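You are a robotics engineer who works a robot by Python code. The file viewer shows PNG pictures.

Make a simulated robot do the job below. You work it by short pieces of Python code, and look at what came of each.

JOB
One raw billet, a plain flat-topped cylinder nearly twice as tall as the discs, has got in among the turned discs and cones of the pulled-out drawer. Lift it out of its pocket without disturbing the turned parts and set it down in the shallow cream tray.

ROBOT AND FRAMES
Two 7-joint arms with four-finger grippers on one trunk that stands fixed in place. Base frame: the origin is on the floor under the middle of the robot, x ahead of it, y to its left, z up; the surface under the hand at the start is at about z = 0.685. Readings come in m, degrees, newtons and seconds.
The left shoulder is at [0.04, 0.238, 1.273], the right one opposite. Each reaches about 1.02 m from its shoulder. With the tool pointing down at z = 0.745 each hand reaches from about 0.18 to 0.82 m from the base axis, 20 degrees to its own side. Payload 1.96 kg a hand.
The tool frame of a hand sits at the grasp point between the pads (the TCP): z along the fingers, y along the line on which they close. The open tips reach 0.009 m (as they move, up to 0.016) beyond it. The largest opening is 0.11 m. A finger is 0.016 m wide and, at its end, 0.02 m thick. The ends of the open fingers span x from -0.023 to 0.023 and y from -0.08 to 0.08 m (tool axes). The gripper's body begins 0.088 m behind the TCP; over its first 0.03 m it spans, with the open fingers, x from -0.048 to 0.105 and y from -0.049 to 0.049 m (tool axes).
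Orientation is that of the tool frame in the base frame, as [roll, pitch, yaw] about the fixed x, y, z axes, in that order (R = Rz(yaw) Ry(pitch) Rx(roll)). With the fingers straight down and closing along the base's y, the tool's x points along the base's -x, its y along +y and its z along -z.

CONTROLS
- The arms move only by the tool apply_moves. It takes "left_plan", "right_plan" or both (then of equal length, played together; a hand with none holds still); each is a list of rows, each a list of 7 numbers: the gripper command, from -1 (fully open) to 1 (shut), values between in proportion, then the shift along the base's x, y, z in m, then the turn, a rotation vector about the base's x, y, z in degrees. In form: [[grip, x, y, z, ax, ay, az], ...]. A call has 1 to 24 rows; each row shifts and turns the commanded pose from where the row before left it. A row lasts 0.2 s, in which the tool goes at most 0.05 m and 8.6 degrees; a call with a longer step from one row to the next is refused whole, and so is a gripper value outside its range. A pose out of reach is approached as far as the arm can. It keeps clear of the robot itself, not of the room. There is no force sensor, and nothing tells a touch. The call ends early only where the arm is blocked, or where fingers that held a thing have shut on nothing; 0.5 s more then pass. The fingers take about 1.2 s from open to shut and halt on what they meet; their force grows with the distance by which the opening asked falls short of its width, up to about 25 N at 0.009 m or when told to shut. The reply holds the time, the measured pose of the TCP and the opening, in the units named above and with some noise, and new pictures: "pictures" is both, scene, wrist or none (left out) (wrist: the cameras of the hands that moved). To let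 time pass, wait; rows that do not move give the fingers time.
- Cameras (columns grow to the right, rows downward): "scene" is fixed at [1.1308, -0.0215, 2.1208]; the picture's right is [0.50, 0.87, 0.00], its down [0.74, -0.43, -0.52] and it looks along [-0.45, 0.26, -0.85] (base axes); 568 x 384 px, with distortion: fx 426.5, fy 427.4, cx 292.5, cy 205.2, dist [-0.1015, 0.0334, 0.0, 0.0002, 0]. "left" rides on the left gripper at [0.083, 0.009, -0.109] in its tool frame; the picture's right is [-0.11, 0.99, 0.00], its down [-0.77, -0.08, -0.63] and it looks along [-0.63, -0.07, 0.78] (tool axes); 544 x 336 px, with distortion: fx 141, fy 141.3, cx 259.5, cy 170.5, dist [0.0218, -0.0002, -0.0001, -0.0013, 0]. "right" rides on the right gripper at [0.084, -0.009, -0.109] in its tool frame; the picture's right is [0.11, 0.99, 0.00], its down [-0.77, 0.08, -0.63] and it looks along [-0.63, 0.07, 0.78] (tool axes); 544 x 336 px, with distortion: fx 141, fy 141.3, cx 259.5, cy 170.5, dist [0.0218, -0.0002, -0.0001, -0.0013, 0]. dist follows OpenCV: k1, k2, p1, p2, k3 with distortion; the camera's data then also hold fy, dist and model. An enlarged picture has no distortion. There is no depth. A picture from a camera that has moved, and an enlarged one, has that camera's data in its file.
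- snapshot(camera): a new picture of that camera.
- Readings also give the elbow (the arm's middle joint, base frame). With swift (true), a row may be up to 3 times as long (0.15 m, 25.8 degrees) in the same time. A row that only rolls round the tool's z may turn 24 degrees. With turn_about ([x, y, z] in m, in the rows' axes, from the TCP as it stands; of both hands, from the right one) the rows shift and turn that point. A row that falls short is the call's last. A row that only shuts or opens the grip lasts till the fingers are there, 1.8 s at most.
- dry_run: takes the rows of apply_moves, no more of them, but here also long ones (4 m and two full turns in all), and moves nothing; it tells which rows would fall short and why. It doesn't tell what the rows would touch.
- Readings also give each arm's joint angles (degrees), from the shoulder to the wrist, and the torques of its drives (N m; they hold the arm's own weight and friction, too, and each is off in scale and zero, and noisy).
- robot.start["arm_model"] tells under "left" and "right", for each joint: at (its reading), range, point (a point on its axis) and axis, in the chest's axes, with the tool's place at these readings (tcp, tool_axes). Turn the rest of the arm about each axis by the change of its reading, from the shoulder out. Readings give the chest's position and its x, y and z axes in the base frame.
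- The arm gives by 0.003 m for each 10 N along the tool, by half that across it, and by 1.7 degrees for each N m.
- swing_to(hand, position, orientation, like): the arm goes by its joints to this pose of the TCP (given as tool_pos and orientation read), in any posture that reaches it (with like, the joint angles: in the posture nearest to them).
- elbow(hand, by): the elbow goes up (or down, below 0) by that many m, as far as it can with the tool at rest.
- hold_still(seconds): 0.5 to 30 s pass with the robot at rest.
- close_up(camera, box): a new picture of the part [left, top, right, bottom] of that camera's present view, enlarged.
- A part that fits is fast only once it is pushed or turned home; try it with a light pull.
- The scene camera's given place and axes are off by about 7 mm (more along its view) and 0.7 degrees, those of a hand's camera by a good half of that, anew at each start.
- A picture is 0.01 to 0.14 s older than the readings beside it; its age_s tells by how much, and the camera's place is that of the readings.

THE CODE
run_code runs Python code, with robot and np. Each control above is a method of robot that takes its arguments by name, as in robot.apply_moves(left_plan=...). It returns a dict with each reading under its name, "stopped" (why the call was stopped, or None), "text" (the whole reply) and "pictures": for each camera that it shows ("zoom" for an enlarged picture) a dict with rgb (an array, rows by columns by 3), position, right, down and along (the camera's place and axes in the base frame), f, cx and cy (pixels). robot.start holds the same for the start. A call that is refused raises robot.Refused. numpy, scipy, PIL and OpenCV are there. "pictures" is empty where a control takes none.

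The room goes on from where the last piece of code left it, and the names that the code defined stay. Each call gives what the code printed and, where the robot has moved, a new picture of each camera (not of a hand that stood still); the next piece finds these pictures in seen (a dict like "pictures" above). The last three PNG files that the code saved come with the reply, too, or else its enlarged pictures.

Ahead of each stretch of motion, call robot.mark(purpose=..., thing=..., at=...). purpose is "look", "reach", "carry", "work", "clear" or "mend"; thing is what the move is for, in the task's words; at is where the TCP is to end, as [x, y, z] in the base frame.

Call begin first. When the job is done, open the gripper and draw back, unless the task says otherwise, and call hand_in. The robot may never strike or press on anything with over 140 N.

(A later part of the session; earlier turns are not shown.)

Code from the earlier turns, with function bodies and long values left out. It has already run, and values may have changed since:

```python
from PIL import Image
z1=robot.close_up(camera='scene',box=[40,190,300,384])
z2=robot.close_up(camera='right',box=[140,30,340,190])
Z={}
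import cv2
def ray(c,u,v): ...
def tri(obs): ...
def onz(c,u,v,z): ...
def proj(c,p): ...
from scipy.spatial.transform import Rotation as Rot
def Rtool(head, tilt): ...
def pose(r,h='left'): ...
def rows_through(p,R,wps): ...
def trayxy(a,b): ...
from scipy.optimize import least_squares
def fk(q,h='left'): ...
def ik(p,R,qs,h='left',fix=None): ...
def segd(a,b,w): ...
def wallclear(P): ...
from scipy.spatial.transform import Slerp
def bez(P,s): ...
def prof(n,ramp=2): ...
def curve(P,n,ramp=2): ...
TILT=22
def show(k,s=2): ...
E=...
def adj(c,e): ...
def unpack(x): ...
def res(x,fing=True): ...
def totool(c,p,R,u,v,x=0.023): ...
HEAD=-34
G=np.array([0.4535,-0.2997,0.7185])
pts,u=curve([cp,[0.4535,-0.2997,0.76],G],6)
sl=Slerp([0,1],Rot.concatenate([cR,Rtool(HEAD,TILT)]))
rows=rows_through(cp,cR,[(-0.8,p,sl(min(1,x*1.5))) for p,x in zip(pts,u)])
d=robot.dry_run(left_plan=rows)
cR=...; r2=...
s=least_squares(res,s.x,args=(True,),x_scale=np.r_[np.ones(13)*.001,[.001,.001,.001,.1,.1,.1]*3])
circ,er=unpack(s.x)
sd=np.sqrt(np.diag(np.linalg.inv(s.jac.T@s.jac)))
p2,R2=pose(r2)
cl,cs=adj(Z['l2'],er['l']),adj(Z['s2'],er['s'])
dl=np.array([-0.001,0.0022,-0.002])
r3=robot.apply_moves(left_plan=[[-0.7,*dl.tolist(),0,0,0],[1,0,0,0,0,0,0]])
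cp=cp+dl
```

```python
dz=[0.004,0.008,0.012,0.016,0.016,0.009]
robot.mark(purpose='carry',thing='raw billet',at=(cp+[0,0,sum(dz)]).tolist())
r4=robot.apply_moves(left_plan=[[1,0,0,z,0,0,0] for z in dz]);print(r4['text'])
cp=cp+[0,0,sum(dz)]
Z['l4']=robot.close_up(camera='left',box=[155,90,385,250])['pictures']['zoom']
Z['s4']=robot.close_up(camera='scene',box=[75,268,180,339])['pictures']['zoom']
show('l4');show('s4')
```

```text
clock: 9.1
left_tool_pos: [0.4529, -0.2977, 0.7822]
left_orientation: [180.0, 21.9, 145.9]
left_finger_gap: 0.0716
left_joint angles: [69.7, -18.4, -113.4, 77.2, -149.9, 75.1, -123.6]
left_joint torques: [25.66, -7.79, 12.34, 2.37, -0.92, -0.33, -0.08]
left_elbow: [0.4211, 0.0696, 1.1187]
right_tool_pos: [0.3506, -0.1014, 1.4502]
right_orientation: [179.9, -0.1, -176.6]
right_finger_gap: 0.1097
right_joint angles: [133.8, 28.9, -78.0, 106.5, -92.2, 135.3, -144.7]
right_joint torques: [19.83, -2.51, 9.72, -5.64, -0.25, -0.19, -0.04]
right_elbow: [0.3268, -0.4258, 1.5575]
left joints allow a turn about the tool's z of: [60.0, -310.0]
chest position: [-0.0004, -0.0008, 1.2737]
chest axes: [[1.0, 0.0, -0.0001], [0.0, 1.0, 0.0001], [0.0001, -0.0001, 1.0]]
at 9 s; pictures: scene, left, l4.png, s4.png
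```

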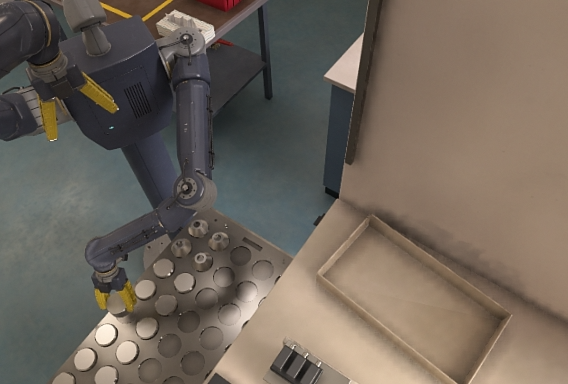

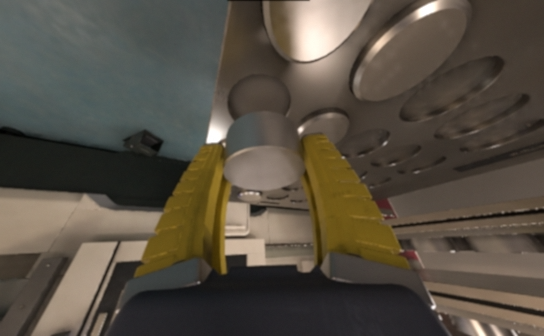

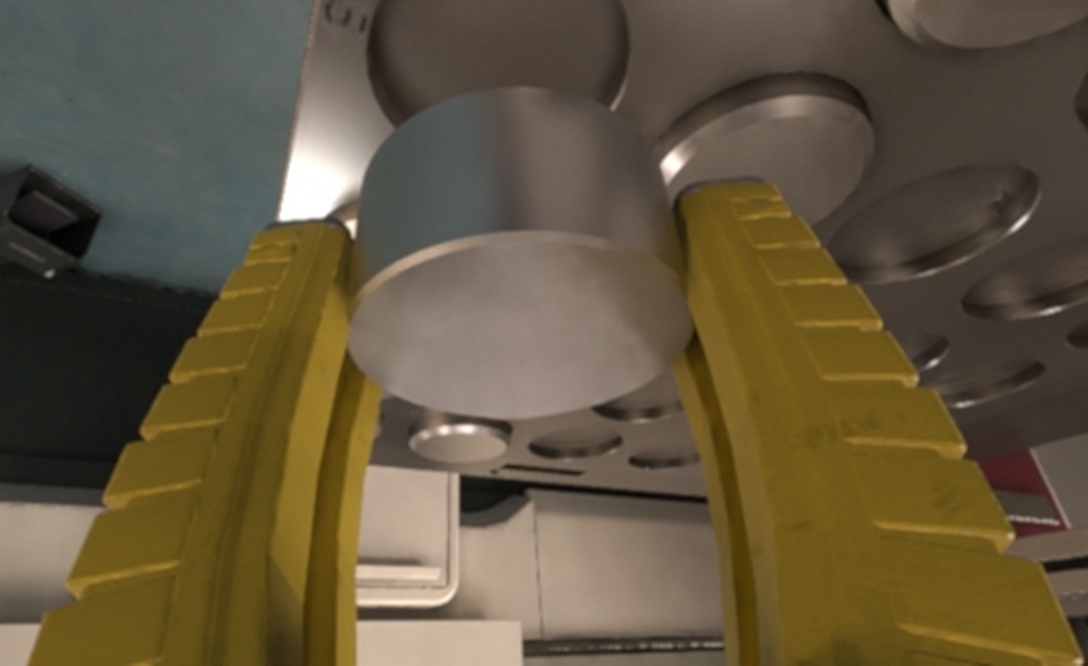

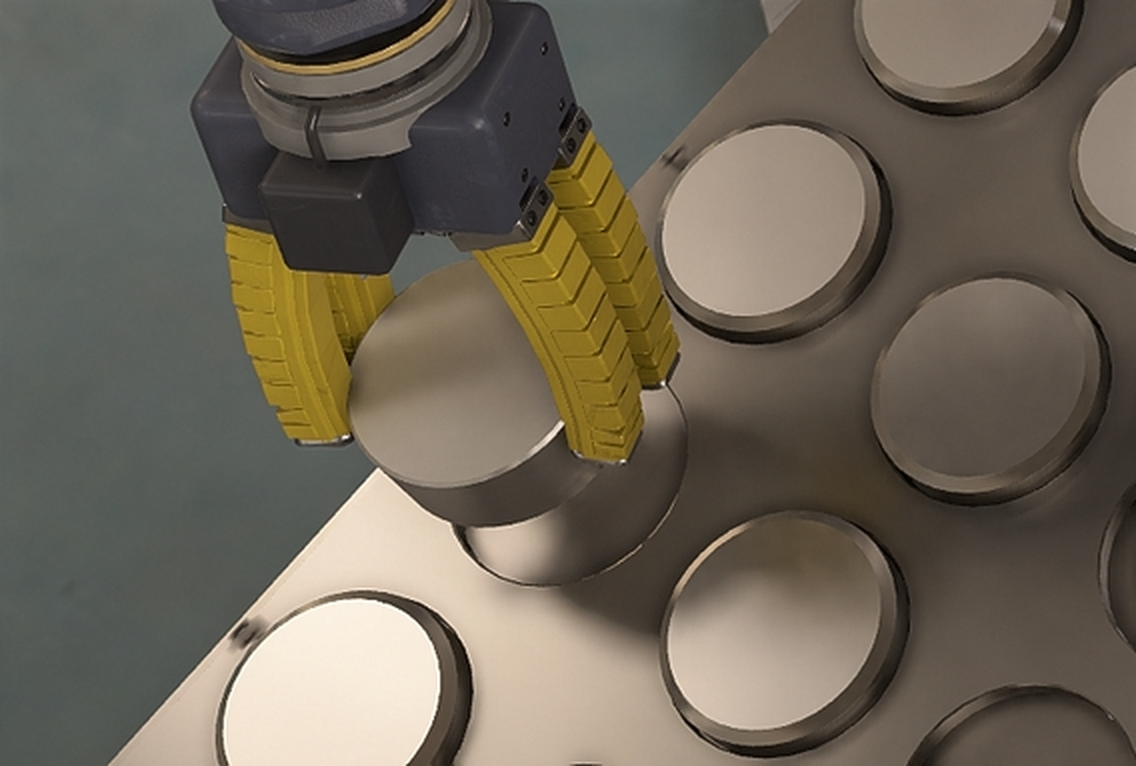

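```python
def fit_billet(c,top,bot,p,r=0.038):
    def f(x):
        n=Rot.from_rotvec([x[3],x[4],0]).apply([0,0,1]);o=[]
        for pts,ce in ((top,x[:3]),(bot,x[:3]-n*x[5])):
            for u,v in pts:
                a,d=ray(c,u/2-.25,v/2-.25);q=a+d*((ce-a)@n)/(d@n);o.append(np.linalg.norm(q-ce)-r)
        return np.array(o)*1000
    s=least_squares(f,np.r_[p+[0,0,.007],0,0,.038],x_scale=[.001]*3+[.02]*2+[.001])
    return s.x[:3]-p,Rot.from_rotvec([s.x[3],s.x[4],0]).apply([0,0,1]),s.x[5],np.std(s.fun)
p3,R3=pose(r3);p4,R4=pose(r4)
print(fit_billet(adj(Z['l3'],er['l']),[(347,335),(365,295),(420,256),(480,240),(530,235),(600,242),(660,266),(689,297),(696,320),(677,358),(630,390),(570,410),(510,416),(450,411),(395,392),(360,366)],[(357,200),(390,155),(450,126),(520,115),(600,126),(650,160),(673,195)],p3))
print(fit_billet(adj(Z['l4'],er['l']),[(349,335),(365,293),(420,252),(480,234),(530,230),(600,237),(660,262),(688,295),(694,320),(676,358),(630,391),(570,412),(510,418),(450,413),(395,393),(362,367)],[(362,190),(395,130),(450,98),(520,86),(590,98),(640,133),(660,170)],p4))
def T(*obs): return tri([(adj(Z[k],er[k[0]]),u,v) for k,u,v in obs])
print('rim nl',T(('l_tr',470/2,362/2),('s_tr',552/2,320/2)))
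print('bot nl',T(('l_tr',465/2,292/2),('s_tr',548/2,354/2)))
print('rim fl',T(('l_tr',597/2,572/2),('s_t',357,385)))
print('deck c',T(('l_tr',765/2,110/2),('s_tr',628/2,35/2)))
print('plate',T(('r_tr',449/2,230/2),('s_tr',158/2,714/2)))
print('post top',T(('r_tr',648/2,517/2),('s_tr',441/2,570/2)))
print('bar',T(('r_w',531/2,270/2),('s_w',394/2,558/2)),T(('r_w',537/2,262/2),('s_w',375/2,548/2)))
```

```text
(array([ 0.00109159, -0.00027951,  0.00885112]), array([-0.01973912,  0.01677769,  0.99966438]), np.float64(0.031009368664587658), np.float64(0.4771582792455694))
(array([-0.00121432, -0.00013701,  0.00661691]), array([-0.045452  ,  0.04044844,  0.9981473 ]), np.float64(0.04058574830335634), np.float64(0.27469976387738004))
rim nl (array([0.8133, 0.226 , 1.1716]), [0.0017, 0.0017])
bot nl (array([0.8138, 0.226 , 1.1163]), [0.0021, 0.0021])
rim fl (array([1.1968, 0.3568, 1.17  ]), [0.0018, 0.0018])
deck c (array([0.6337, 0.4053, 1.1123]), [0.0012, 0.0012])
plate (array([ 0.8895, -0.0842,  1.1282]), [0.0007, 0.0007])
post top (array([0.9414, 0.074 , 1.3092]), [0.0003, 0.0003])
bar (array([0.6656, 0.4049, 1.3054]), [0.0004, 0.0004]) (array([0.6509, 0.3977, 1.3063]), [0.0008, 0.0008])
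at 9 s; pictures: none, as the robot has not moved
```

```python
rim=np.array([onz(adj(Z['s_t'],er['s']),u,v,1.171) for u,v in [(70,158),(171,46),(448,241),(357,385)]]);print(rim.round(3))
tA=rim[0,:2];tu=(rim[3]-rim[0]+rim[2]-rim[1])[:2];tu/=np.linalg.norm(tu);tv=np.array([-tu[1],tu[0]]);TW=(rim[1,:2]-tA)@tv;print(tu,TW)
W=np.array([0.655,0.397])
def fclear(p,R,hw=0.072):
    m=9
    for x in (-.025,.025):
        for sy in (-1,1):
            for z,y in ((0.01,hw),(-0.035,hw-0.004)):
                q=(p+R.apply([x,sy*y,z]))[:2]-tA;m=min(m,q@tu-.003,q@tv-.003,TW-.003-q@tv)
    return m
for t in (21,23):
 for h2 in (25,32,40):
  for a,b in ((0.07,0.095),(0.08,0.095),(0.09,0.098)):
    xy=trayxy(a,b);s_=''
    for z in (1.22,1.152):
      for j3 in (-135,-105):
        q,e=ik(np.array([*xy,z]),Rtool(h2,t),np.array([100,10,j3,40,-100,90,-140.]),fix=j3)
        s_+=f' | '+(f'j4 {q[3]:.0f} j7 {q[6]:.0f} w {wallclear(fk(q)[2]):.3f}' if e<1 else 'no')
    print(t,h2,a,b,'fing %.3f'%fclear(np.array([*xy,1.15]),Rtool(h2,t)),s_)
```

```text
[[0.814 0.224 1.171]
 [0.745 0.431 1.171]
 [1.132 0.558 1.171]
 [1.197 0.354 1.171]]
[0.94829859 0.31737957] 0.2178573859218521
21 25 0.07 0.095 fing 0.018  | j4 43 j7 -163 w 0.065 | j4 43 j7 -165 w 0.051 | j4 49 j7 -155 w 0.059 | j4 49 j7 -158 w 0.043
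21 25 0.08 0.095 fing 0.018  | j4 38 j7 -166 w 0.066 | j4 38 j7 -168 w 0.053 | j4 44 j7 -159 w 0.059 | j4 44 j7 -161 w 0.044
21 25 0.09 0.098 fing 0.021  | j4 32 j7 -170 w 0.067 | j4 32 j7 -172 w 0.055 | j4 39 j7 -162 w 0.058 | j4 39 j7 -164 w 0.044
21 32 0.07 0.095 fing 0.016  | j4 41 j7 -157 w 0.073 | j4 41 j7 -160 w 0.059 | j4 47 j7 -149 w 0.066 | j4 47 j7 -153 w 0.051
21 32 0.08 0.095 fing 0.017  | j4 35 j7 -161 w 0.075 | j4 35 j7 -163 w 0.062 | j4 42 j7 -153 w 0.067 | j4 42 j7 -156 w 0.052
21 32 0.09 0.098 fing 0.020  | j4 28 j7 -165 w 0.077 | j4 28 j7 -167 w 0.066 | j4 37 j7 -156 w 0.067 | j4 37 j7 -159 w 0.053
21 40 0.07 0.095 fing 0.009  | j4 38 j7 -152 w 0.083 | j4 38 j7 -155 w 0.069 | j4 44 j7 -144 w 0.075 | j4 44 j7 -147 w 0.059
21 40 0.08 0.095 fing 0.016  | j4 31 j7 -156 w 0.086 | j4 31 j7 -159 w 0.074 | j4 39 j7 -147 w 0.077 | j4 39 j7 -150 w 0.062
21 40 0.09 0.098 fing 0.019  | j4 22 j7 -162 w 0.090 | j4 22 j7 -164 w 0.082 | j4 33 j7 -151 w 0.078 | j4 33 j7 -154 w 0.065
23 25 0.07 0.095 fing 0.018  | j4 47 j7 -159 w 0.065 | j4 47 j7 -162 w 0.050 | j4 52 j7 -152 w 0.059 | j4 52 j7 -155 w 0.044
23 25 0.08 0.095 fing 0.018  | j4 42 j7 -162 w 0.065 | j4 42 j7 -165 w 0.051 | j4 47 j7 -155 w 0.059 | j4 47 j7 -158 w 0.044
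23 25 0.09 0.098 fing 0.021  | j4 37 j7 -166 w 0.064 | j4 37 j7 -168 w 0.052 | j4 43 j7 -158 w 0.057 | j4 43 j7 -160 w 0.043
23 32 0.07 0.095 fing 0.015  | j4 45 j7 -153 w 0.074 | j4 45 j7 -157 w 0.059 | j4 50 j7 -146 w 0.067 | j4 50 j7 -150 w 0.051
23 32 0.08 0.095 fing 0.017  | j4 40 j7 -156 w 0.075 | j4 40 j7 -160 w 0.060 | j4 45 j7 -149 w 0.068 | j4 45 j7 -152 w 0.052
23 32 0.09 0.098 fing 0.020  | j4 34 j7 -160 w 0.074 | j4 34 j7 -163 w 0.062 | j4 41 j7 -152 w 0.066 | j4 41 j7 -155 w 0.052
23 40 0.07 0.095 fing 0.008  | j4 41 j7 -148 w 0.084 | j4 41 j7 -152 w 0.068 | j4 47 j7 -140 w 0.077 | j4 47 j7 -145 w 0.060
23 40 0.08 0.095 fing 0.015  | j4 36 j7 -152 w 0.086 | j4 36 j7 -155 w 0.072 | j4 42 j7 -143 w 0.078 | j4 42 j7 -147 w 0.062
23 40 0.09 0.098 fing 0.018  | j4 29 j7 -156 w 0.087 | j4 29 j7 -159 w 0.075 | j4 37 j7 -147 w 0.077 | j4 37 j7 -150 w 0.063
at 9 s; pictures: none, as the robot has not moved
```

```python
Z['sa']=robot.close_up(camera='scene',box=[60,150,250,290])['pictures']['zoom']
Z['ra']=robot.close_up(camera='right',box=[185,55,375,190])['pictures']['zoom']
def overlay(k,q,s=2):
    c=adj(Z[k],er[k[0]]);a=cv2.resize(np.ascontiguousarray(Z[k]['rgb']),None,fx=s,fy=s,interpolation=cv2.INTER_CUBIC)
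    t,R,P=fk(q);pts=list(P[2:])+[t]
    uv=[tuple((proj(c,p)*s).astype(int).tolist()) for p in pts]
    for A,B in zip(uv[:-1],uv[1:]):cv2.line(a,A,B,(255,0,0),1);cv2.circle(a,B,4,(255,0,0),-1)
    ax=P[5]-P[4];ax/=np.linalg.norm(ax);n=np.cross(ax,P[4]-c['position']);n/=np.linalg.norm(n)
    for o,col in ((.04,(0,255,0)),(-.04,(0,255,0)),(.06,(0,255,255)),(-.06,(0,255,255))):
        cv2.line(a,tuple((proj(c,P[4]-ax*.15+o*n)*s).astype(int).tolist()),tuple((proj(c,P[5]+ax*.04+o*n)*s).astype(int).tolist()),col,1)
    Image.fromarray(a).save(k+'_o.png')
q4=np.array(r4['left_joint angles']);print(fk(q4)[0],p4)
overlay('sa',q4);overlay('ra',q4)
```

```text
[ 0.45304847 -0.29717629  0.78217188] [ 0.4529 -0.2977  0.7822]
at 9 s; pictures: sa_o.png, ra_o.png
```

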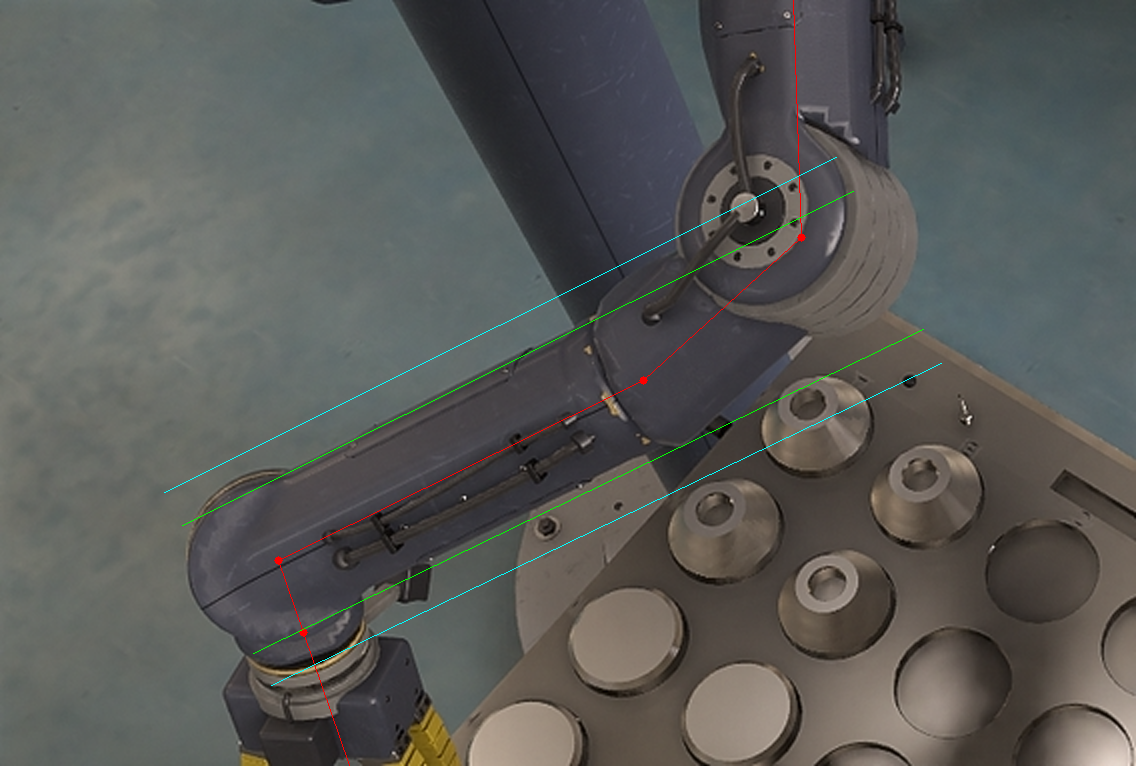

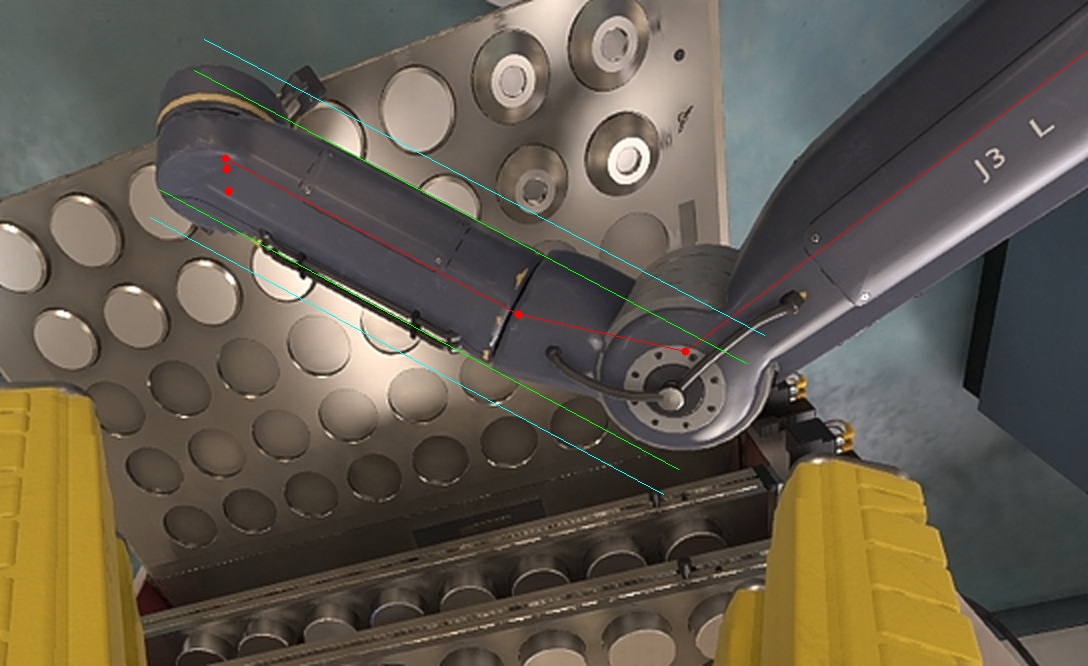

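```python
H2=45
hov=np.array([*trayxy(0.005,0.065),1.235]);print(hov)
pts,u=curve([cp,[0.50,-0.22,1.0],[0.55,0.13,1.29],hov],24)
sl=Slerp([0,1],Rot.concatenate([cR,Rtool(H2,TILT)]))
wps=[(1,p,sl(min(x,1))) for p,x in zip(pts,u)]
rows=rows_through(cp,cR,wps)
print(np.linalg.norm(np.array(rows)[:,1:4],axis=1).max())
q=q4.copy();ok=True
for g,p,Q in wps[1::2]:
    q,e=ik(p,Q,q,fix=-105);P=fk(q)[2]
    edge=0.747-p[:2]@[.896,.443]
    print(p.round(3),'to deck edge %.3f'%edge,'to right tips %.3f'%np.linalg.norm(P[5]-[0.35,-0.02,1.44]),'wall %.3f'%wallclear(P),q.round(0))
    if edge<0.08 and p[2]<1.19: ok=False
d=robot.dry_run(left_plan=rows);print(d['text'])
d2=robot.dry_run(left_plan=rows_through(cp,cR,wps[1::2]+[(1,[*trayxy(0.065,0.088),1.222],Rtool(H2,TILT)),(1,[*trayxy(0.08,0.09),1.19],Rtool(H2,TILT)),(1,[*trayxy(0.08,0.09),1.148],Rtool(H2,21))]));print(d2['text'],ok)
if ok and 'every row' in d['text'] and 'every row' in d2['text']:
    robot.mark(purpose='carry',thing='raw billet',at=hov.tolist())
    r5=robot.apply_moves(left_plan=rows);print(r5['text'])
    cp,cR=hov.copy(),Rtool(H2,TILT)
```

```text
[0.79835038 0.28731024 1.235     ]
0.04005667963322072
[ 0.46  -0.282  0.818] to deck edge 0.460 to right tips 0.467 wall 0.380 [  68.  -15. -105.   82. -157.   86. -128.]
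[ 0.475 -0.244  0.886] to deck edge 0.429 to right tips 0.394 wall 0.340 [  78.  -11. -105.   92. -152.   91. -119.]
[ 0.491 -0.198  0.95 ] to deck edge 0.395 to right tips 0.324 wall 0.303 [  88.   -7. -105.   99. -145.   92. -111.]
[ 0.508 -0.146  1.009] to deck edge 0.356 to right tips 0.258 wall 0.268 [  97.   -2. -105.  105. -137.   92. -105.]
[ 0.528 -0.091  1.063] to deck edge 0.314 to right tips 0.202 wall 0.240 [ 104.    5. -105.  109. -131.   92. -103.]
[ 0.551 -0.032  1.113] to deck edge 0.268 to right tips 0.165 wall 0.223 [ 110.   11. -105.  110. -125.   94. -103.]
[0.579 0.028 1.157] to deck edge 0.216 to right tips 0.165 wall 0.222 [ 114.   18. -105.  109. -122.   96. -107.]
[0.613 0.09  1.194] to deck edge 0.158 to right tips 0.203 wall 0.210 [ 116.   23. -105.  104. -121.  101. -112.]
[0.655 0.152 1.223] to deck edge 0.093 to right tips 0.265 wall 0.187 [ 117.   27. -105.   97. -122.  105. -119.]
[0.706 0.212 1.239] to deck edge 0.021 to right tips 0.340 wall 0.154 [ 116.   29. -105.   86. -124.  108. -126.]
[0.766 0.265 1.24 ] to deck edge -0.056 to right tips 0.419 wall 0.113 [ 113.   27. -105.   69. -127.  109. -134.]
[0.798 0.287 1.235] to deck edge -0.096 to right tips 0.460 wall 0.097 [ 110.   24. -105.   59. -127.  109. -138.]
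every row is in reach
every row is in reach True
clock: 14.3
left_tool_pos: [0.7985, 0.2878, 1.2341]
left_orientation: [-180.0, 22.2, -135.2]
left_finger_gap: 0.0716
left_joint angles: [110.0, 23.9, -104.3, 58.7, -128.1, 109.1, -137.8]
left_joint torques: [37.63, -1.55, 10.53, -3.75, -1.08, -0.6, -0.13]
left_elbow: [0.4337, 0.3904, 1.4101]
right_tool_pos: [0.3506, -0.1011, 1.4502]
right_orientation: [179.9, -0.1, -176.6]
right_finger_gap: 0.1097
right_joint angles: [133.8, 28.9, -78.0, 106.5, -92.2, 135.3, -144.7]
right_joint torques: [19.22, -1.44, 10.1, -5.54, -0.16, -0.24, 0.0]
right_elbow: [0.3268, -0.4258, 1.5575]
left joints allow a turn about the tool's z of: [40.0, -320.0]
chest position: [-0.0004, -0.0006, 1.2737]
chest axes: [[1.0, 0.0, -0.0001], [0.0, 1.0, -0.0001], [0.0001, 0.0001, 1.0]]
at 14 s; pictures: scene, left
```

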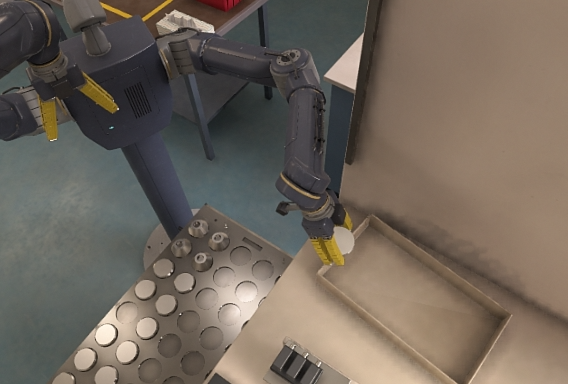

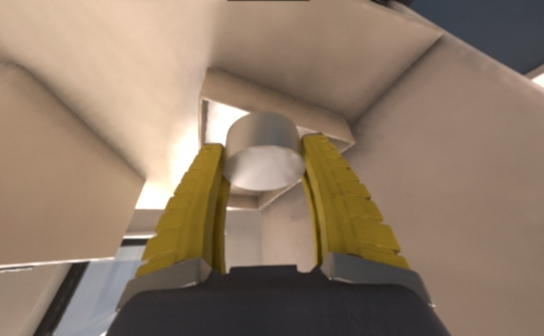

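```python
Z['l5']=robot.close_up(camera='left',box=[160,55,400,220])['pictures']['zoom']
Z['l5c']=robot.close_up(camera='left',box=[165,55,285,145])['pictures']['zoom']
Z['s5']=robot.close_up(camera='scene',box=[270,185,420,290])['pictures']['zoom']
for k in ('l5','l5c','s5'):show(k)
```

```text
at 14 s; pictures: l5.png, l5c.png, s5.png
```

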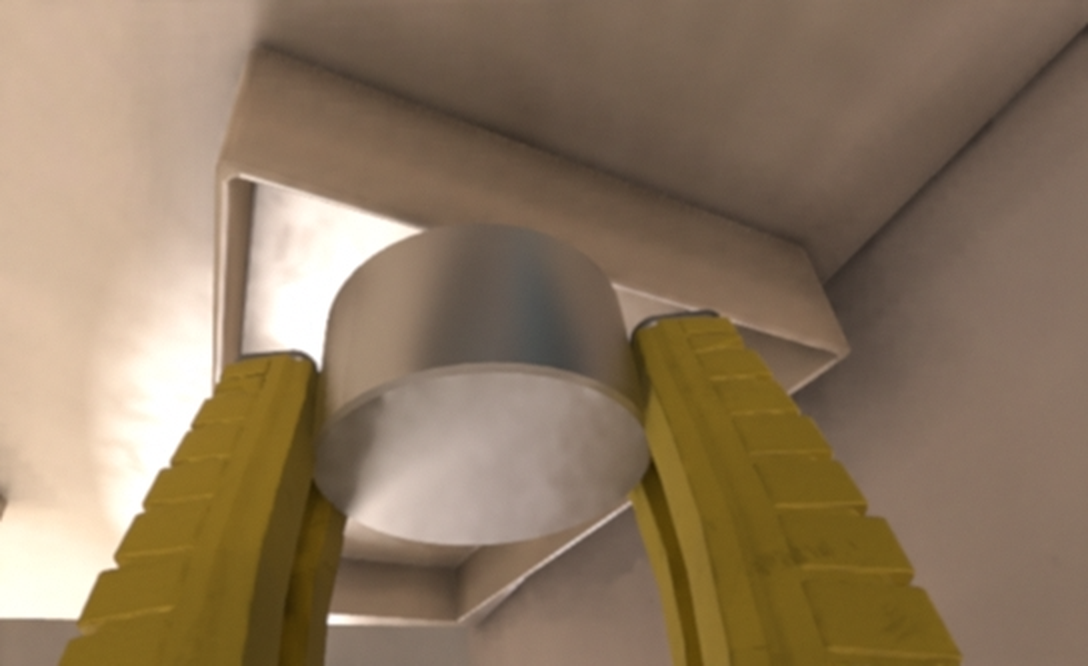

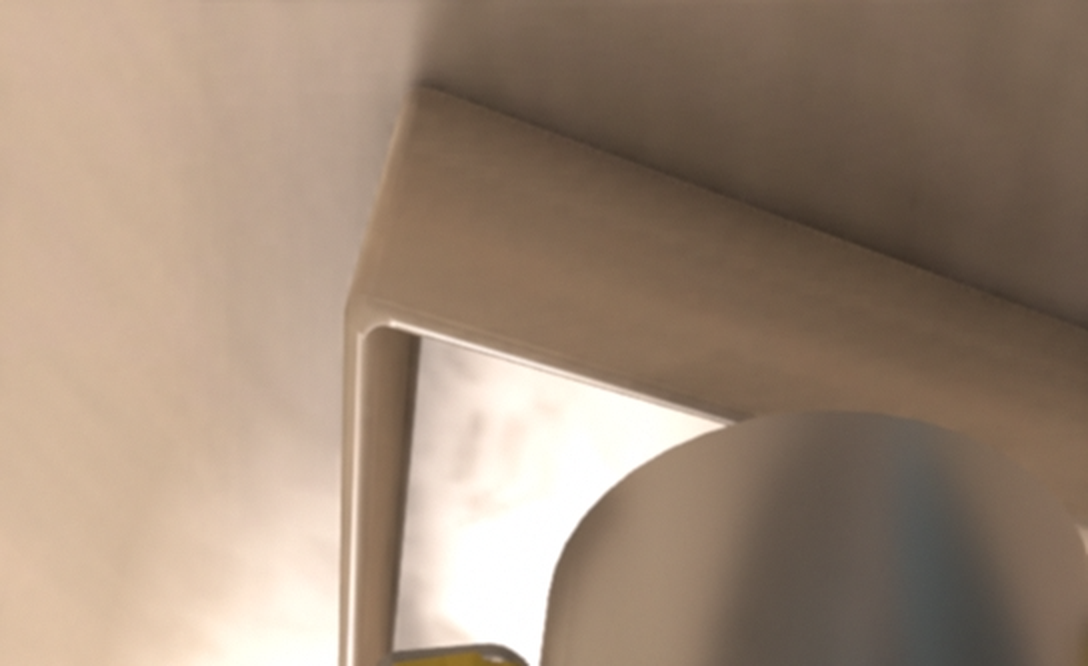

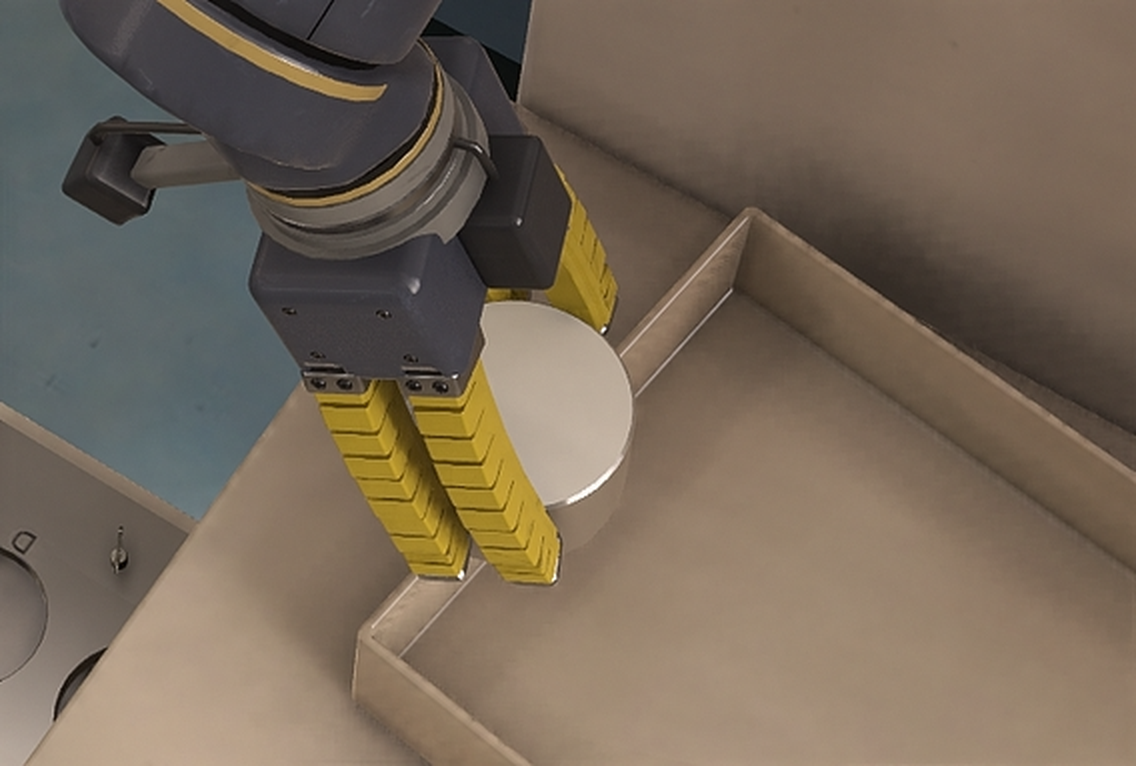

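```python
p5,R5=pose(r5)
def T2(*obs): return T(*[(k,u/2-.25,v/2-.25) for k,u,v in obs])
A=T2(('l5c',350,315),('s5',359,631));print('rim A',A,T2(('l5c',350,315),('l_tr',470,362)))
print('bot A',T2(('l5c',420,85),('s5',353,697)))
B=T2(('l5',850,352),('s5',751,207));print('rim B',B)
Cc=T2(('l5',466,624),('s_t',896,482));print('rim C',Cc)
print('floor C',T2(('l5',458,568),('s_t',850,512)))
def z_at(k,u,v,xy):
    o,d=ray(adj(Z[k],er[k[0]]),u/2-.25,v/2-.25);t=(xy-o[:2])@d[:2]/(d[:2]@d[:2]);return (o+t*d).round(4)
print('bot A vert',z_at('l5c',420,85,A[0][:2]),'bot B vert',z_at('l5',806,246,B[0][:2]))
Bi=onz(adj(Z['s5'],er['s']),751/2,217/2,B[0][2]);print('inner B',Bi,z_at('s5',734,289,Bi[:2]))
fb=fit_billet(adj(Z['l5'],er['l']),[(313,465),(328,425),(380,387),(440,367),(490,363),(560,371),(615,394),(643,425),(650,452),(632,490),(590,519),(530,539),(470,545),(410,539),(360,522),(326,496)],[(328,320),(360,267),(415,235),(480,223),(545,234),(595,265),(615,295)],p5);print(fb)
c=adj(Z['s5'],er['s']);pp=np.array([onz(c,u/2-.25,v/2-.25,p5[2]+fb[0][2]) for u,v in [(490,304),(530,301),(590,325),(625,370),(634,410),(622,460),(585,495),(550,507)]])
print('scene billet centre - tcp',least_squares(lambda x:np.hypot(*(pp[:,:2]-x[:2]).T)-x[2],[*p5[:2],.038]).x-[*p5[:2],0])
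print('deck corner',tri([(adj(seen['left'],er['l']),443,35),(adj(Z['s5'],er['s']),518/2,104/2)]))
```

```text
rim A (array([0.8122, 0.2225, 1.1756]), [0.0014, 0.0014]) (array([0.8167, 0.2247, 1.1695]), [0.0029, 0.0029])
bot A (array([0.8124, 0.2232, 1.1172]), [0.0012, 0.0012])
rim B (array([0.7446, 0.4311, 1.1684]), [0.0018, 0.0018])
rim C (array([1.13  , 0.5607, 1.1706]), [0.0027, 0.0027])
floor C (array([1.1301, 0.5538, 1.1173]), [0.0021, 0.0021])
bot A vert [0.8123 0.2221 1.1168] bot B vert [0.7444 0.4311 1.1107]
inner B [0.74650404 0.42988553 1.1684    ] [0.7476 0.4308 1.1166]
(array([ 1.27024671e-05, -4.80039695e-05,  8.04257601e-03]), array([-0.04243788, -0.03830938,  0.99836437]), np.float64(0.039791125047869746), np.float64(0.20967973471907295))
scene billet centre - tcp [-0.00439397  0.00340143  0.03698641]
deck corner (array([0.6327, 0.4125, 1.103 ]), [0.0004, 0.0004])
at 14 s; pictures: none, as the robot has not moved
```

```python
PL=np.array([*trayxy(0.08,0.092),1.149]);RP=Rtool(H2,20.5)
ctrl=[cp,[*trayxy(0.07,0.089),1.233],[*trayxy(0.08,0.092),1.222],PL]
ss=np.linspace(0,1,400);pp=np.array([bez(ctrl,s) for s in ss]);Ls=np.r_[0,np.cumsum(np.linalg.norm(np.diff(pp,axis=0),axis=1))]
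w=np.array([8,15,18,18,18,16,14,12,9,6,4,3.]);u=np.cumsum(w)/w.sum()
sl=Slerp([0,1],Rot.concatenate([cR,RP]))
wps=[(1,bez(ctrl,np.interp(x*Ls[-1],Ls,ss)),sl(float(np.clip((x-0.6)/0.35,0,1)))) for x in u]
q=np.array(r5['left_joint angles']);mw=9
for g,p,Q in wps:
    q,e=ik(p,Q,q,fix=-104);mw=min(mw,wallclear(fk(q)[2]));print(p.round(3),'a %.3f'%((p[:2]-tA)@tu),'fing %.3f'%fclear(p,Q,0.066),'wall %.3f'%wallclear(fk(q)[2]),q.round(0))
rows=rows_through(cp,cR,wps)
d=robot.dry_run(left_plan=rows);print(d['text'])
if 'every row' in d['text'] and mw>0.065:
    robot.mark(purpose='carry',thing='raw billet',at=PL.tolist())
    r6=robot.apply_moves(left_plan=rows);print(r6['text'])
    cp,cR=PL.copy(),RP
    Z['l6']=robot.close_up(camera='left',box=[160,55,400,220])['pictures']['zoom']
    Z['s6']=robot.close_up(camera='scene',box=[300,225,410,305])['pictures']['zoom']
    show('l6');show('s6')
```

```text
[0.805 0.292 1.235] a 0.013 fing -0.051 wall 0.093 [ 110.   23. -104.   56. -128.  109. -139.]
[0.816 0.302 1.234] a 0.027 fing -0.036 wall 0.088 [ 109.   22. -104.   52. -128.  108. -142.]
[0.83  0.313 1.231] a 0.044 fing -0.020 wall 0.084 [ 108.   21. -104.   46. -127.  107. -145.]
[0.844 0.323 1.225] a 0.059 fing -0.004 wall 0.081 [ 107.   19. -104.   40. -127.  106. -149.]
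[0.854 0.331 1.212] a 0.071 fing 0.008 wall 0.079 [ 105.   18. -104.   36. -126.  104. -151.]
[0.858 0.335 1.197] a 0.077 fing 0.014 wall 0.078 [ 104.   17. -104.   34. -125.  102. -151.]
[0.86  0.336 1.183] a 0.079 fing 0.016 wall 0.076 [ 103.   17. -104.   34. -125.  101. -150.]
[0.861 0.336 1.171] a 0.080 fing 0.017 wall 0.074 [ 102.   17. -104.   34. -124.  100. -150.]
[0.861 0.337 1.162] a 0.080 fing 0.017 wall 0.073 [ 101.   17. -104.   34. -124.  100. -150.]
[0.861 0.337 1.156] a 0.080 fing 0.017 wall 0.073 [ 101.   18. -104.   34. -124.   99. -149.]
[0.861 0.337 1.152] a 0.080 fing 0.017 wall 0.072 [ 100.   18. -104.   34. -124.   99. -149.]
[0.861 0.337 1.149] a 0.080 fing 0.017 wall 0.072 [ 100.   18. -104.   34. -124.   99. -148.]
every row is in reach
clock: 17.0
left_tool_pos: [0.86, 0.3358, 1.1496]
left_orientation: [-179.9, 20.6, -135.2]
left_finger_gap: 0.0716
left_joint angles: [100.2, 17.9, -103.5, 34.8, -124.3, 98.6, -148.4]
left_joint torques: [41.07, -0.9, 7.44, -3.63, -0.78, -0.55, -0.18]
left_elbow: [0.4644, 0.3428, 1.3413]
right_tool_pos: [0.3508, -0.1012, 1.4502]
right_orientation: [179.9, -0.1, -176.6]
right_finger_gap: 0.1097
right_joint angles: [133.8, 28.9, -78.0, 106.5, -92.2, 135.3, -144.7]
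right_joint torques: [19.95, -1.89, 9.44, -5.76, -0.22, -0.12, -0.03]
right_elbow: [0.3268, -0.4258, 1.5575]
left joints allow a turn about the tool's z of: [20.0, -330.0]
chest position: [-0.0002, -0.0007, 1.2737]
chest axes: [[1.0, 0.0, -0.0002], [0.0, 1.0, 0.0], [0.0002, 0.0, 1.0]]
at 17 s; pictures: scene, left, l6.png, s6.png
```

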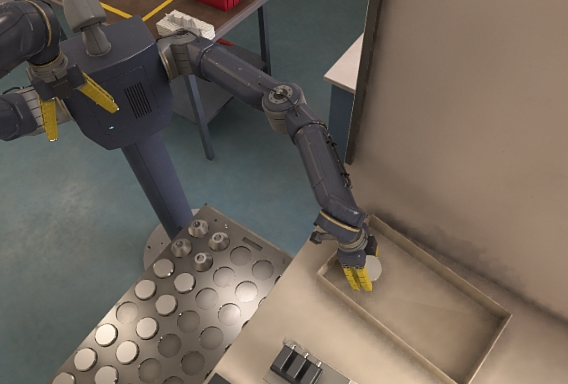

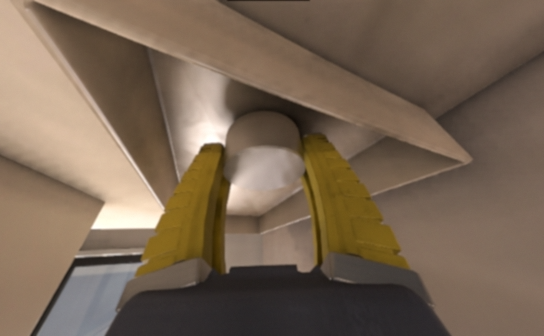

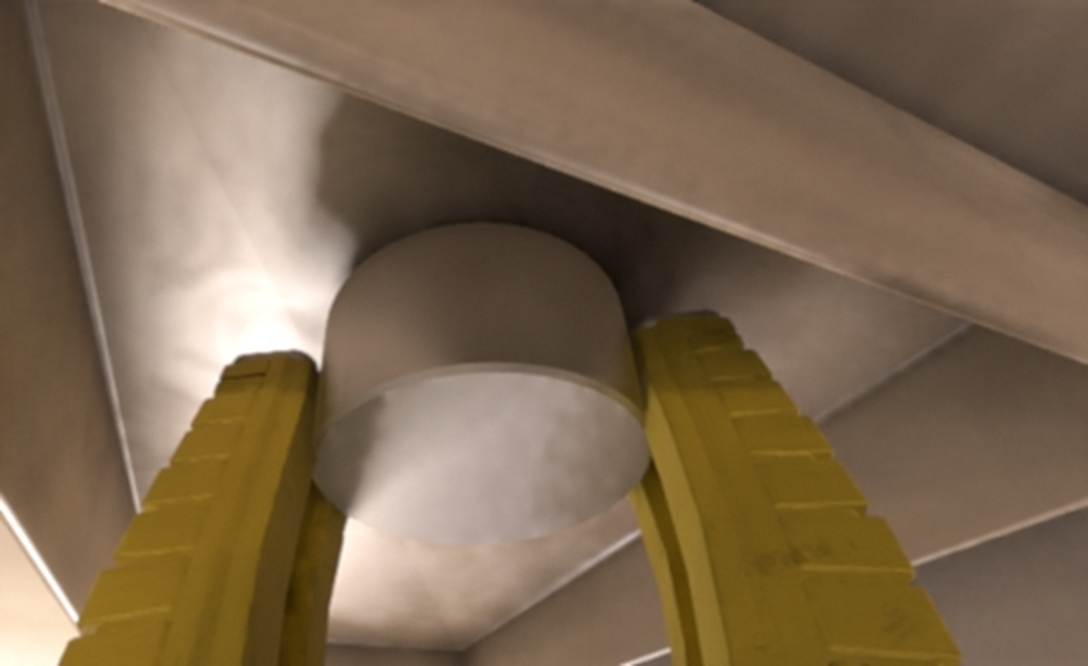

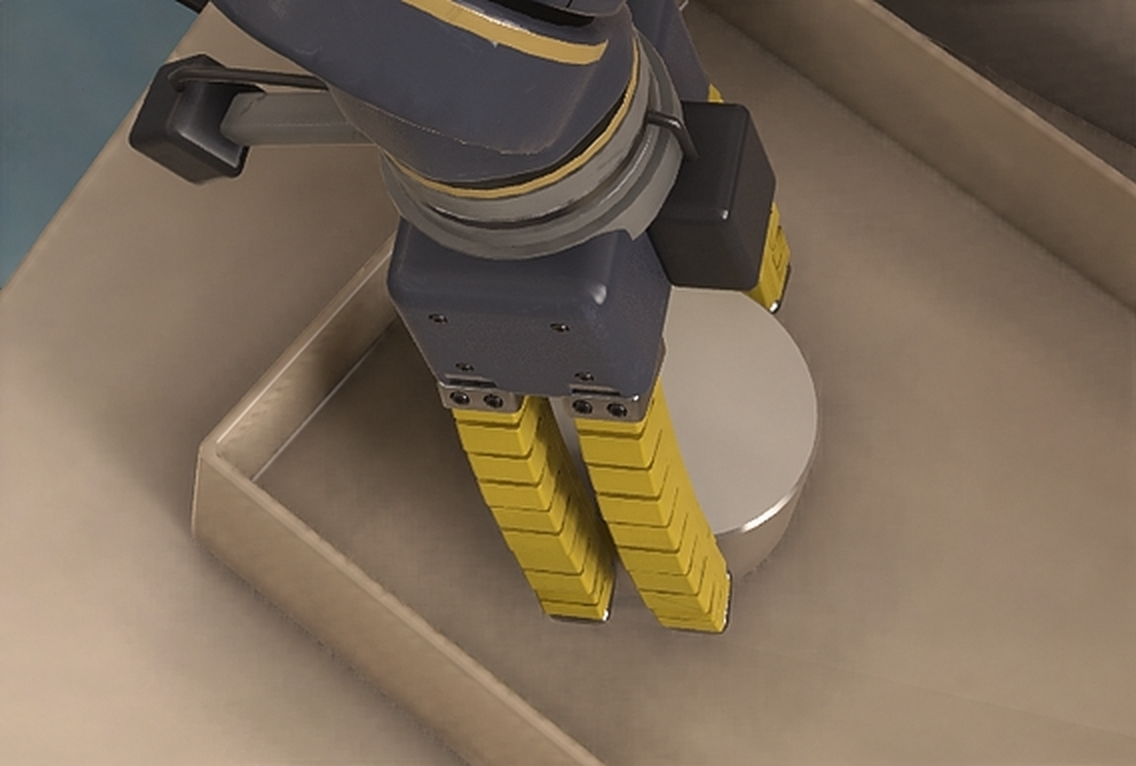

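```python
c=adj(Z['l6'],er['l']);cf=adj(seen['left'],er['l'])
for z in (1.110,1.113,1.116,1.119):
    print(z,[round((onz(c,u/2-.25,v/2-.25,z)[:2]-tA)@tv,4) for u,v in [(33,10),(88,280),(135,500),(968,327),(820,420),(630,540)]])
for z in (1.166,1.169,1.172):
    a,b=onz(cf,22,0,z),onz(cf,473,161,z);print(z,a.round(4),b.round(4),np.linalg.norm(a-b).round(4))
print(tri([(cf,473,161),(adj(Z['l5'],er['l']),425,176)]))
a=Z['l5']['rgb'][170:280,170:310].astype(np.float32).mean(2);b=Z['l6']['rgb'][170:280,170:310].astype(np.float32).mean(2);print(cv2.phaseCorrelate(a,b))
```

```text
1.11 [np.float64(-0.0015), np.float64(-0.002), np.float64(-0.0023), np.float64(0.2266), np.float64(0.2258), np.float64(0.2245)]
1.113 [np.float64(-0.0002), np.float64(-0.0008), np.float64(-0.001), np.float64(0.2217), np.float64(0.221), np.float64(0.2197)]
1.116 [np.float64(0.001), np.float64(0.0005), np.float64(0.0002), np.float64(0.2169), np.float64(0.2162), np.float64(0.2149)]
1.119 [np.float64(0.0022), np.float64(0.0017), np.float64(0.0015), np.float64(0.2121), np.float64(0.2113), np.float64(0.2101)]
1.166 [0.8197 0.2217 1.166 ] [0.7424 0.4414 1.166 ] 0.2329
1.169 [0.8173 0.2236 1.169 ] [0.7441 0.4317 1.169 ] 0.2206
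1.172 [0.815  0.2255 1.172 ] [0.7458 0.4221 1.172 ] 0.2084
(array([0.7451, 0.4256, 1.1708]), [0.0001, 0.0001])
((-0.37627894903104675, 0.10157336506879489), 0.5476145556679478)
at 17 s; pictures: none, as the robot has not moved
```

```python
robot.mark(purpose='carry',thing='raw billet',at=(cp+[0,0,-0.002]).tolist())
r7=robot.apply_moves(left_plan=[[1,0,0,-0.002,0,0,0]]);cp=cp+[0,0,-0.002]
END=np.array([0.66,0.21,1.26]);RE=Rtool(35,22)
ctrl=[cp,cp+[0,0,0.10],cp+[-0.01,-0.01,0.11],END]
pp=np.array([bez(ctrl,s) for s in ss]);Ls=np.r_[0,np.cumsum(np.linalg.norm(np.diff(pp,axis=0),axis=1))]
w=np.array([10,18,24,28,32,38,40,40,36,24,12.]);u=np.cumsum(w)/w.sum()
sl=Slerp([0,0.25,1],Rot.concatenate([cR,Rtool(45,23),RE]))
wps=[(-0.65,cp,cR)]
for x in u:
    p=bez(ctrl,np.interp(x*Ls[-1],Ls,ss));wps.append((-0.65 if x<0.33 else -1,p,sl(min(1,x))));print(p.round(3),round(fclear(p,wps[-1][2]),3))
rows=rows_through(cp,cR,wps);rows[0]=[-0.65,0,0,0,0,0,0]
ok=all(fclear(p,Q)>0.004 or p[2]>1.205 for g,p,Q in wps)
d=robot.dry_run(left_plan=rows);print(d['text'],ok,r7['left_tool_pos'],r7['left_joint torques'])
if ok and 'every row' in d['text']:
    robot.mark(purpose='clear',thing='raw billet',at=END.tolist())
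    r8=robot.apply_moves(left_plan=rows);print(r8['text']);cp,cR=END,RE
    Z['s8']=robot.close_up(camera='scene',box=[300,205,450,315])['pictures']['zoom']
    Z['s8d']=robot.close_up(camera='scene',box=[40,190,300,384])['pictures']['zoom']
    Z['r8d']=robot.close_up(camera='right',box=[140,30,340,190])['pictures']['zoom']
    show('s8')
    Image.fromarray(np.hstack([z1['pictures']['zoom']['rgb'],Z['s8d']['rgb']])).save('cmp_s.png')
    Image.fromarray(np.hstack([z2['pictures']['zoom']['rgb'],Z['r8d']['rgb']])).save('cmp_r.png')
```

```text
[0.861 0.337 1.157] 0.012
[0.86  0.336 1.176] 0.012
[0.858 0.334 1.2  ] 0.01
[0.848 0.327 1.226] -0.002
[0.825 0.312 1.244] -0.027
[0.793 0.292 1.252] -0.062
[0.758 0.27  1.256] -0.1
[0.723 0.249 1.258] -0.139
[0.692 0.229 1.259] -0.173
[0.671 0.216 1.26 ] -0.196
[0.66 0.21 1.26] -0.208
every row is in reach True [0.8603, 0.3368, 1.148] [37.39, -2.26, 6.58, -2.2, -0.34, -0.09, -0.13]
clock: 20.7
left_tool_pos: [0.6599, 0.2097, 1.2593]
left_orientation: [179.6, 22.3, -145.2]
left_finger_gap: 0.1099
left_joint angles: [116.9, 31.7, -101.0, 93.9, -127.8, 115.4, -124.3]
left_joint torques: [28.44, -3.58, 11.31, -4.4, -0.53, -0.08, -0.23]
left_elbow: [0.3964, 0.4423, 1.444]
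right_tool_pos: [0.3506, -0.1012, 1.4502]
right_orientation: [179.9, -0.1, -176.6]
right_finger_gap: 0.1097
right_joint angles: [133.8, 28.9, -78.0, 106.5, -92.2, 135.3, -144.7]
right_joint torques: [20.18, -2.47, 9.57, -5.54, -0.29, -0.07, -0.09]
right_elbow: [0.3268, -0.4258, 1.5575]
left joints allow a turn about the tool's z of: [50.0, -320.0]
chest position: [-0.0004, -0.0007, 1.2737]
chest axes: [[1.0, 0.0001, -0.0001], [-0.0001, 1.0, 0.0], [0.0001, 0.0, 1.0]]
at 21 s; pictures: scene, left, s8.png, cmp_s.png, cmp_r.png
```

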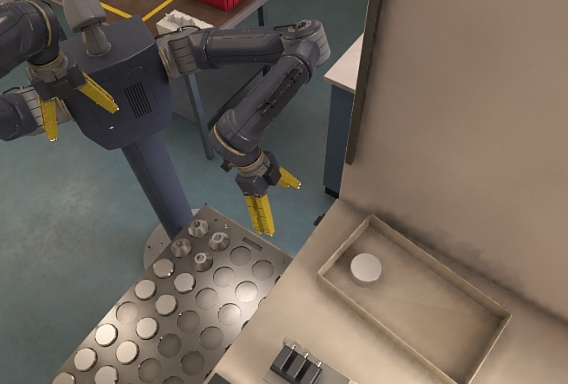

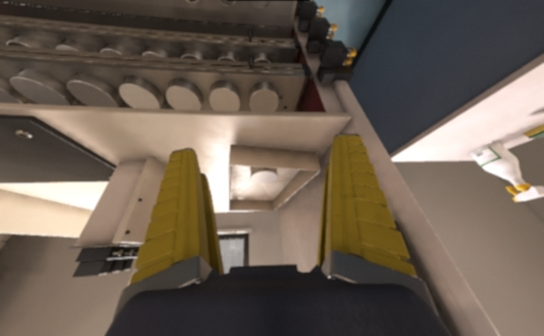

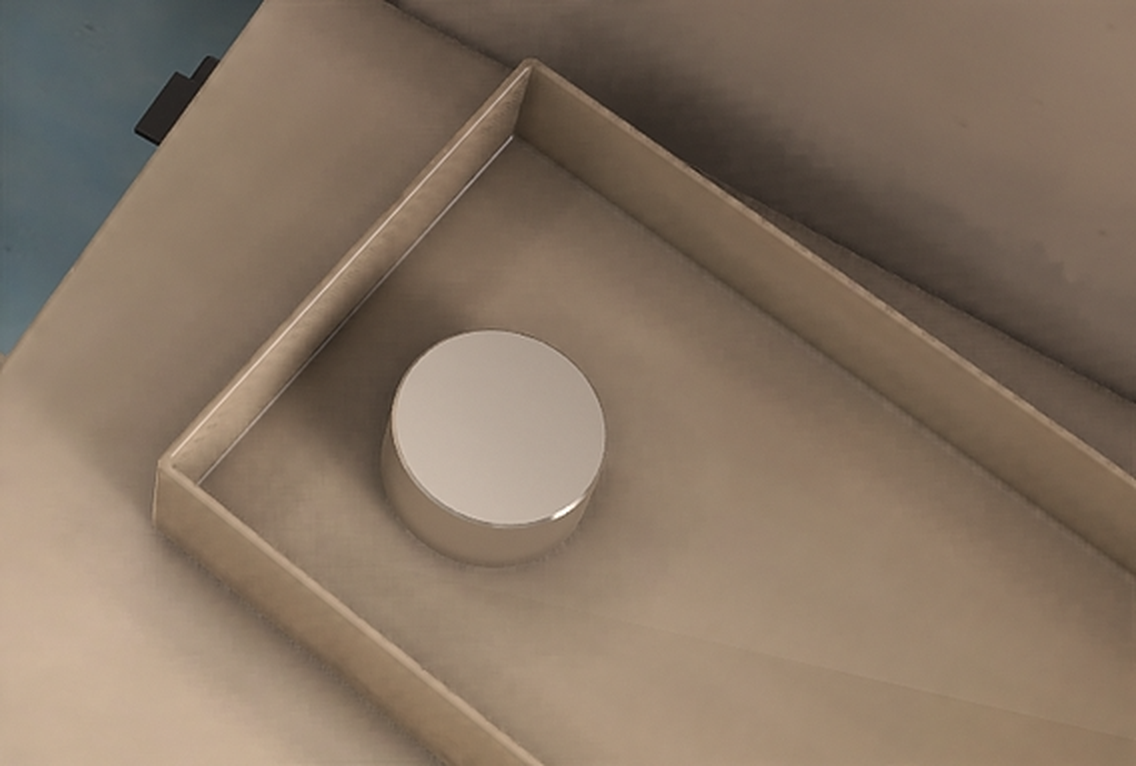

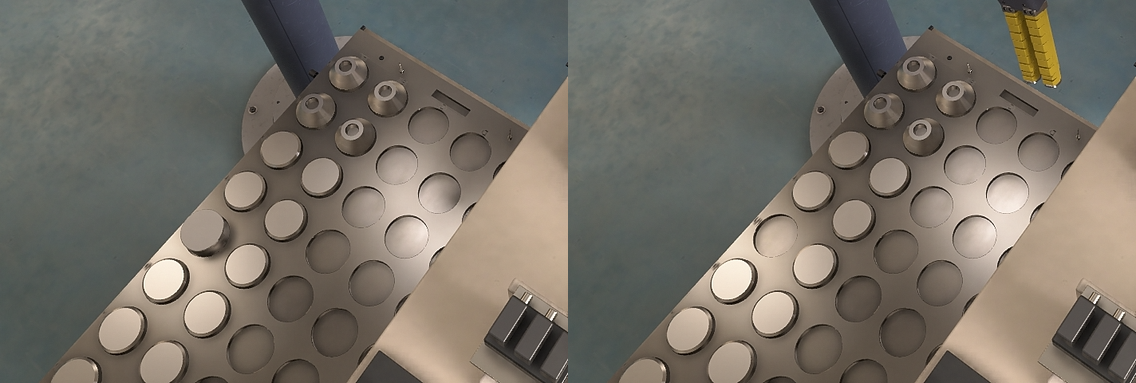

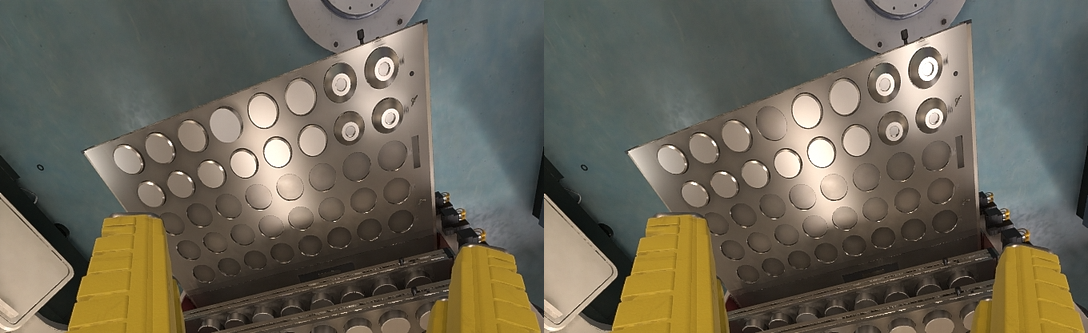

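Request:
hand_in()

```text
Handed in.
```

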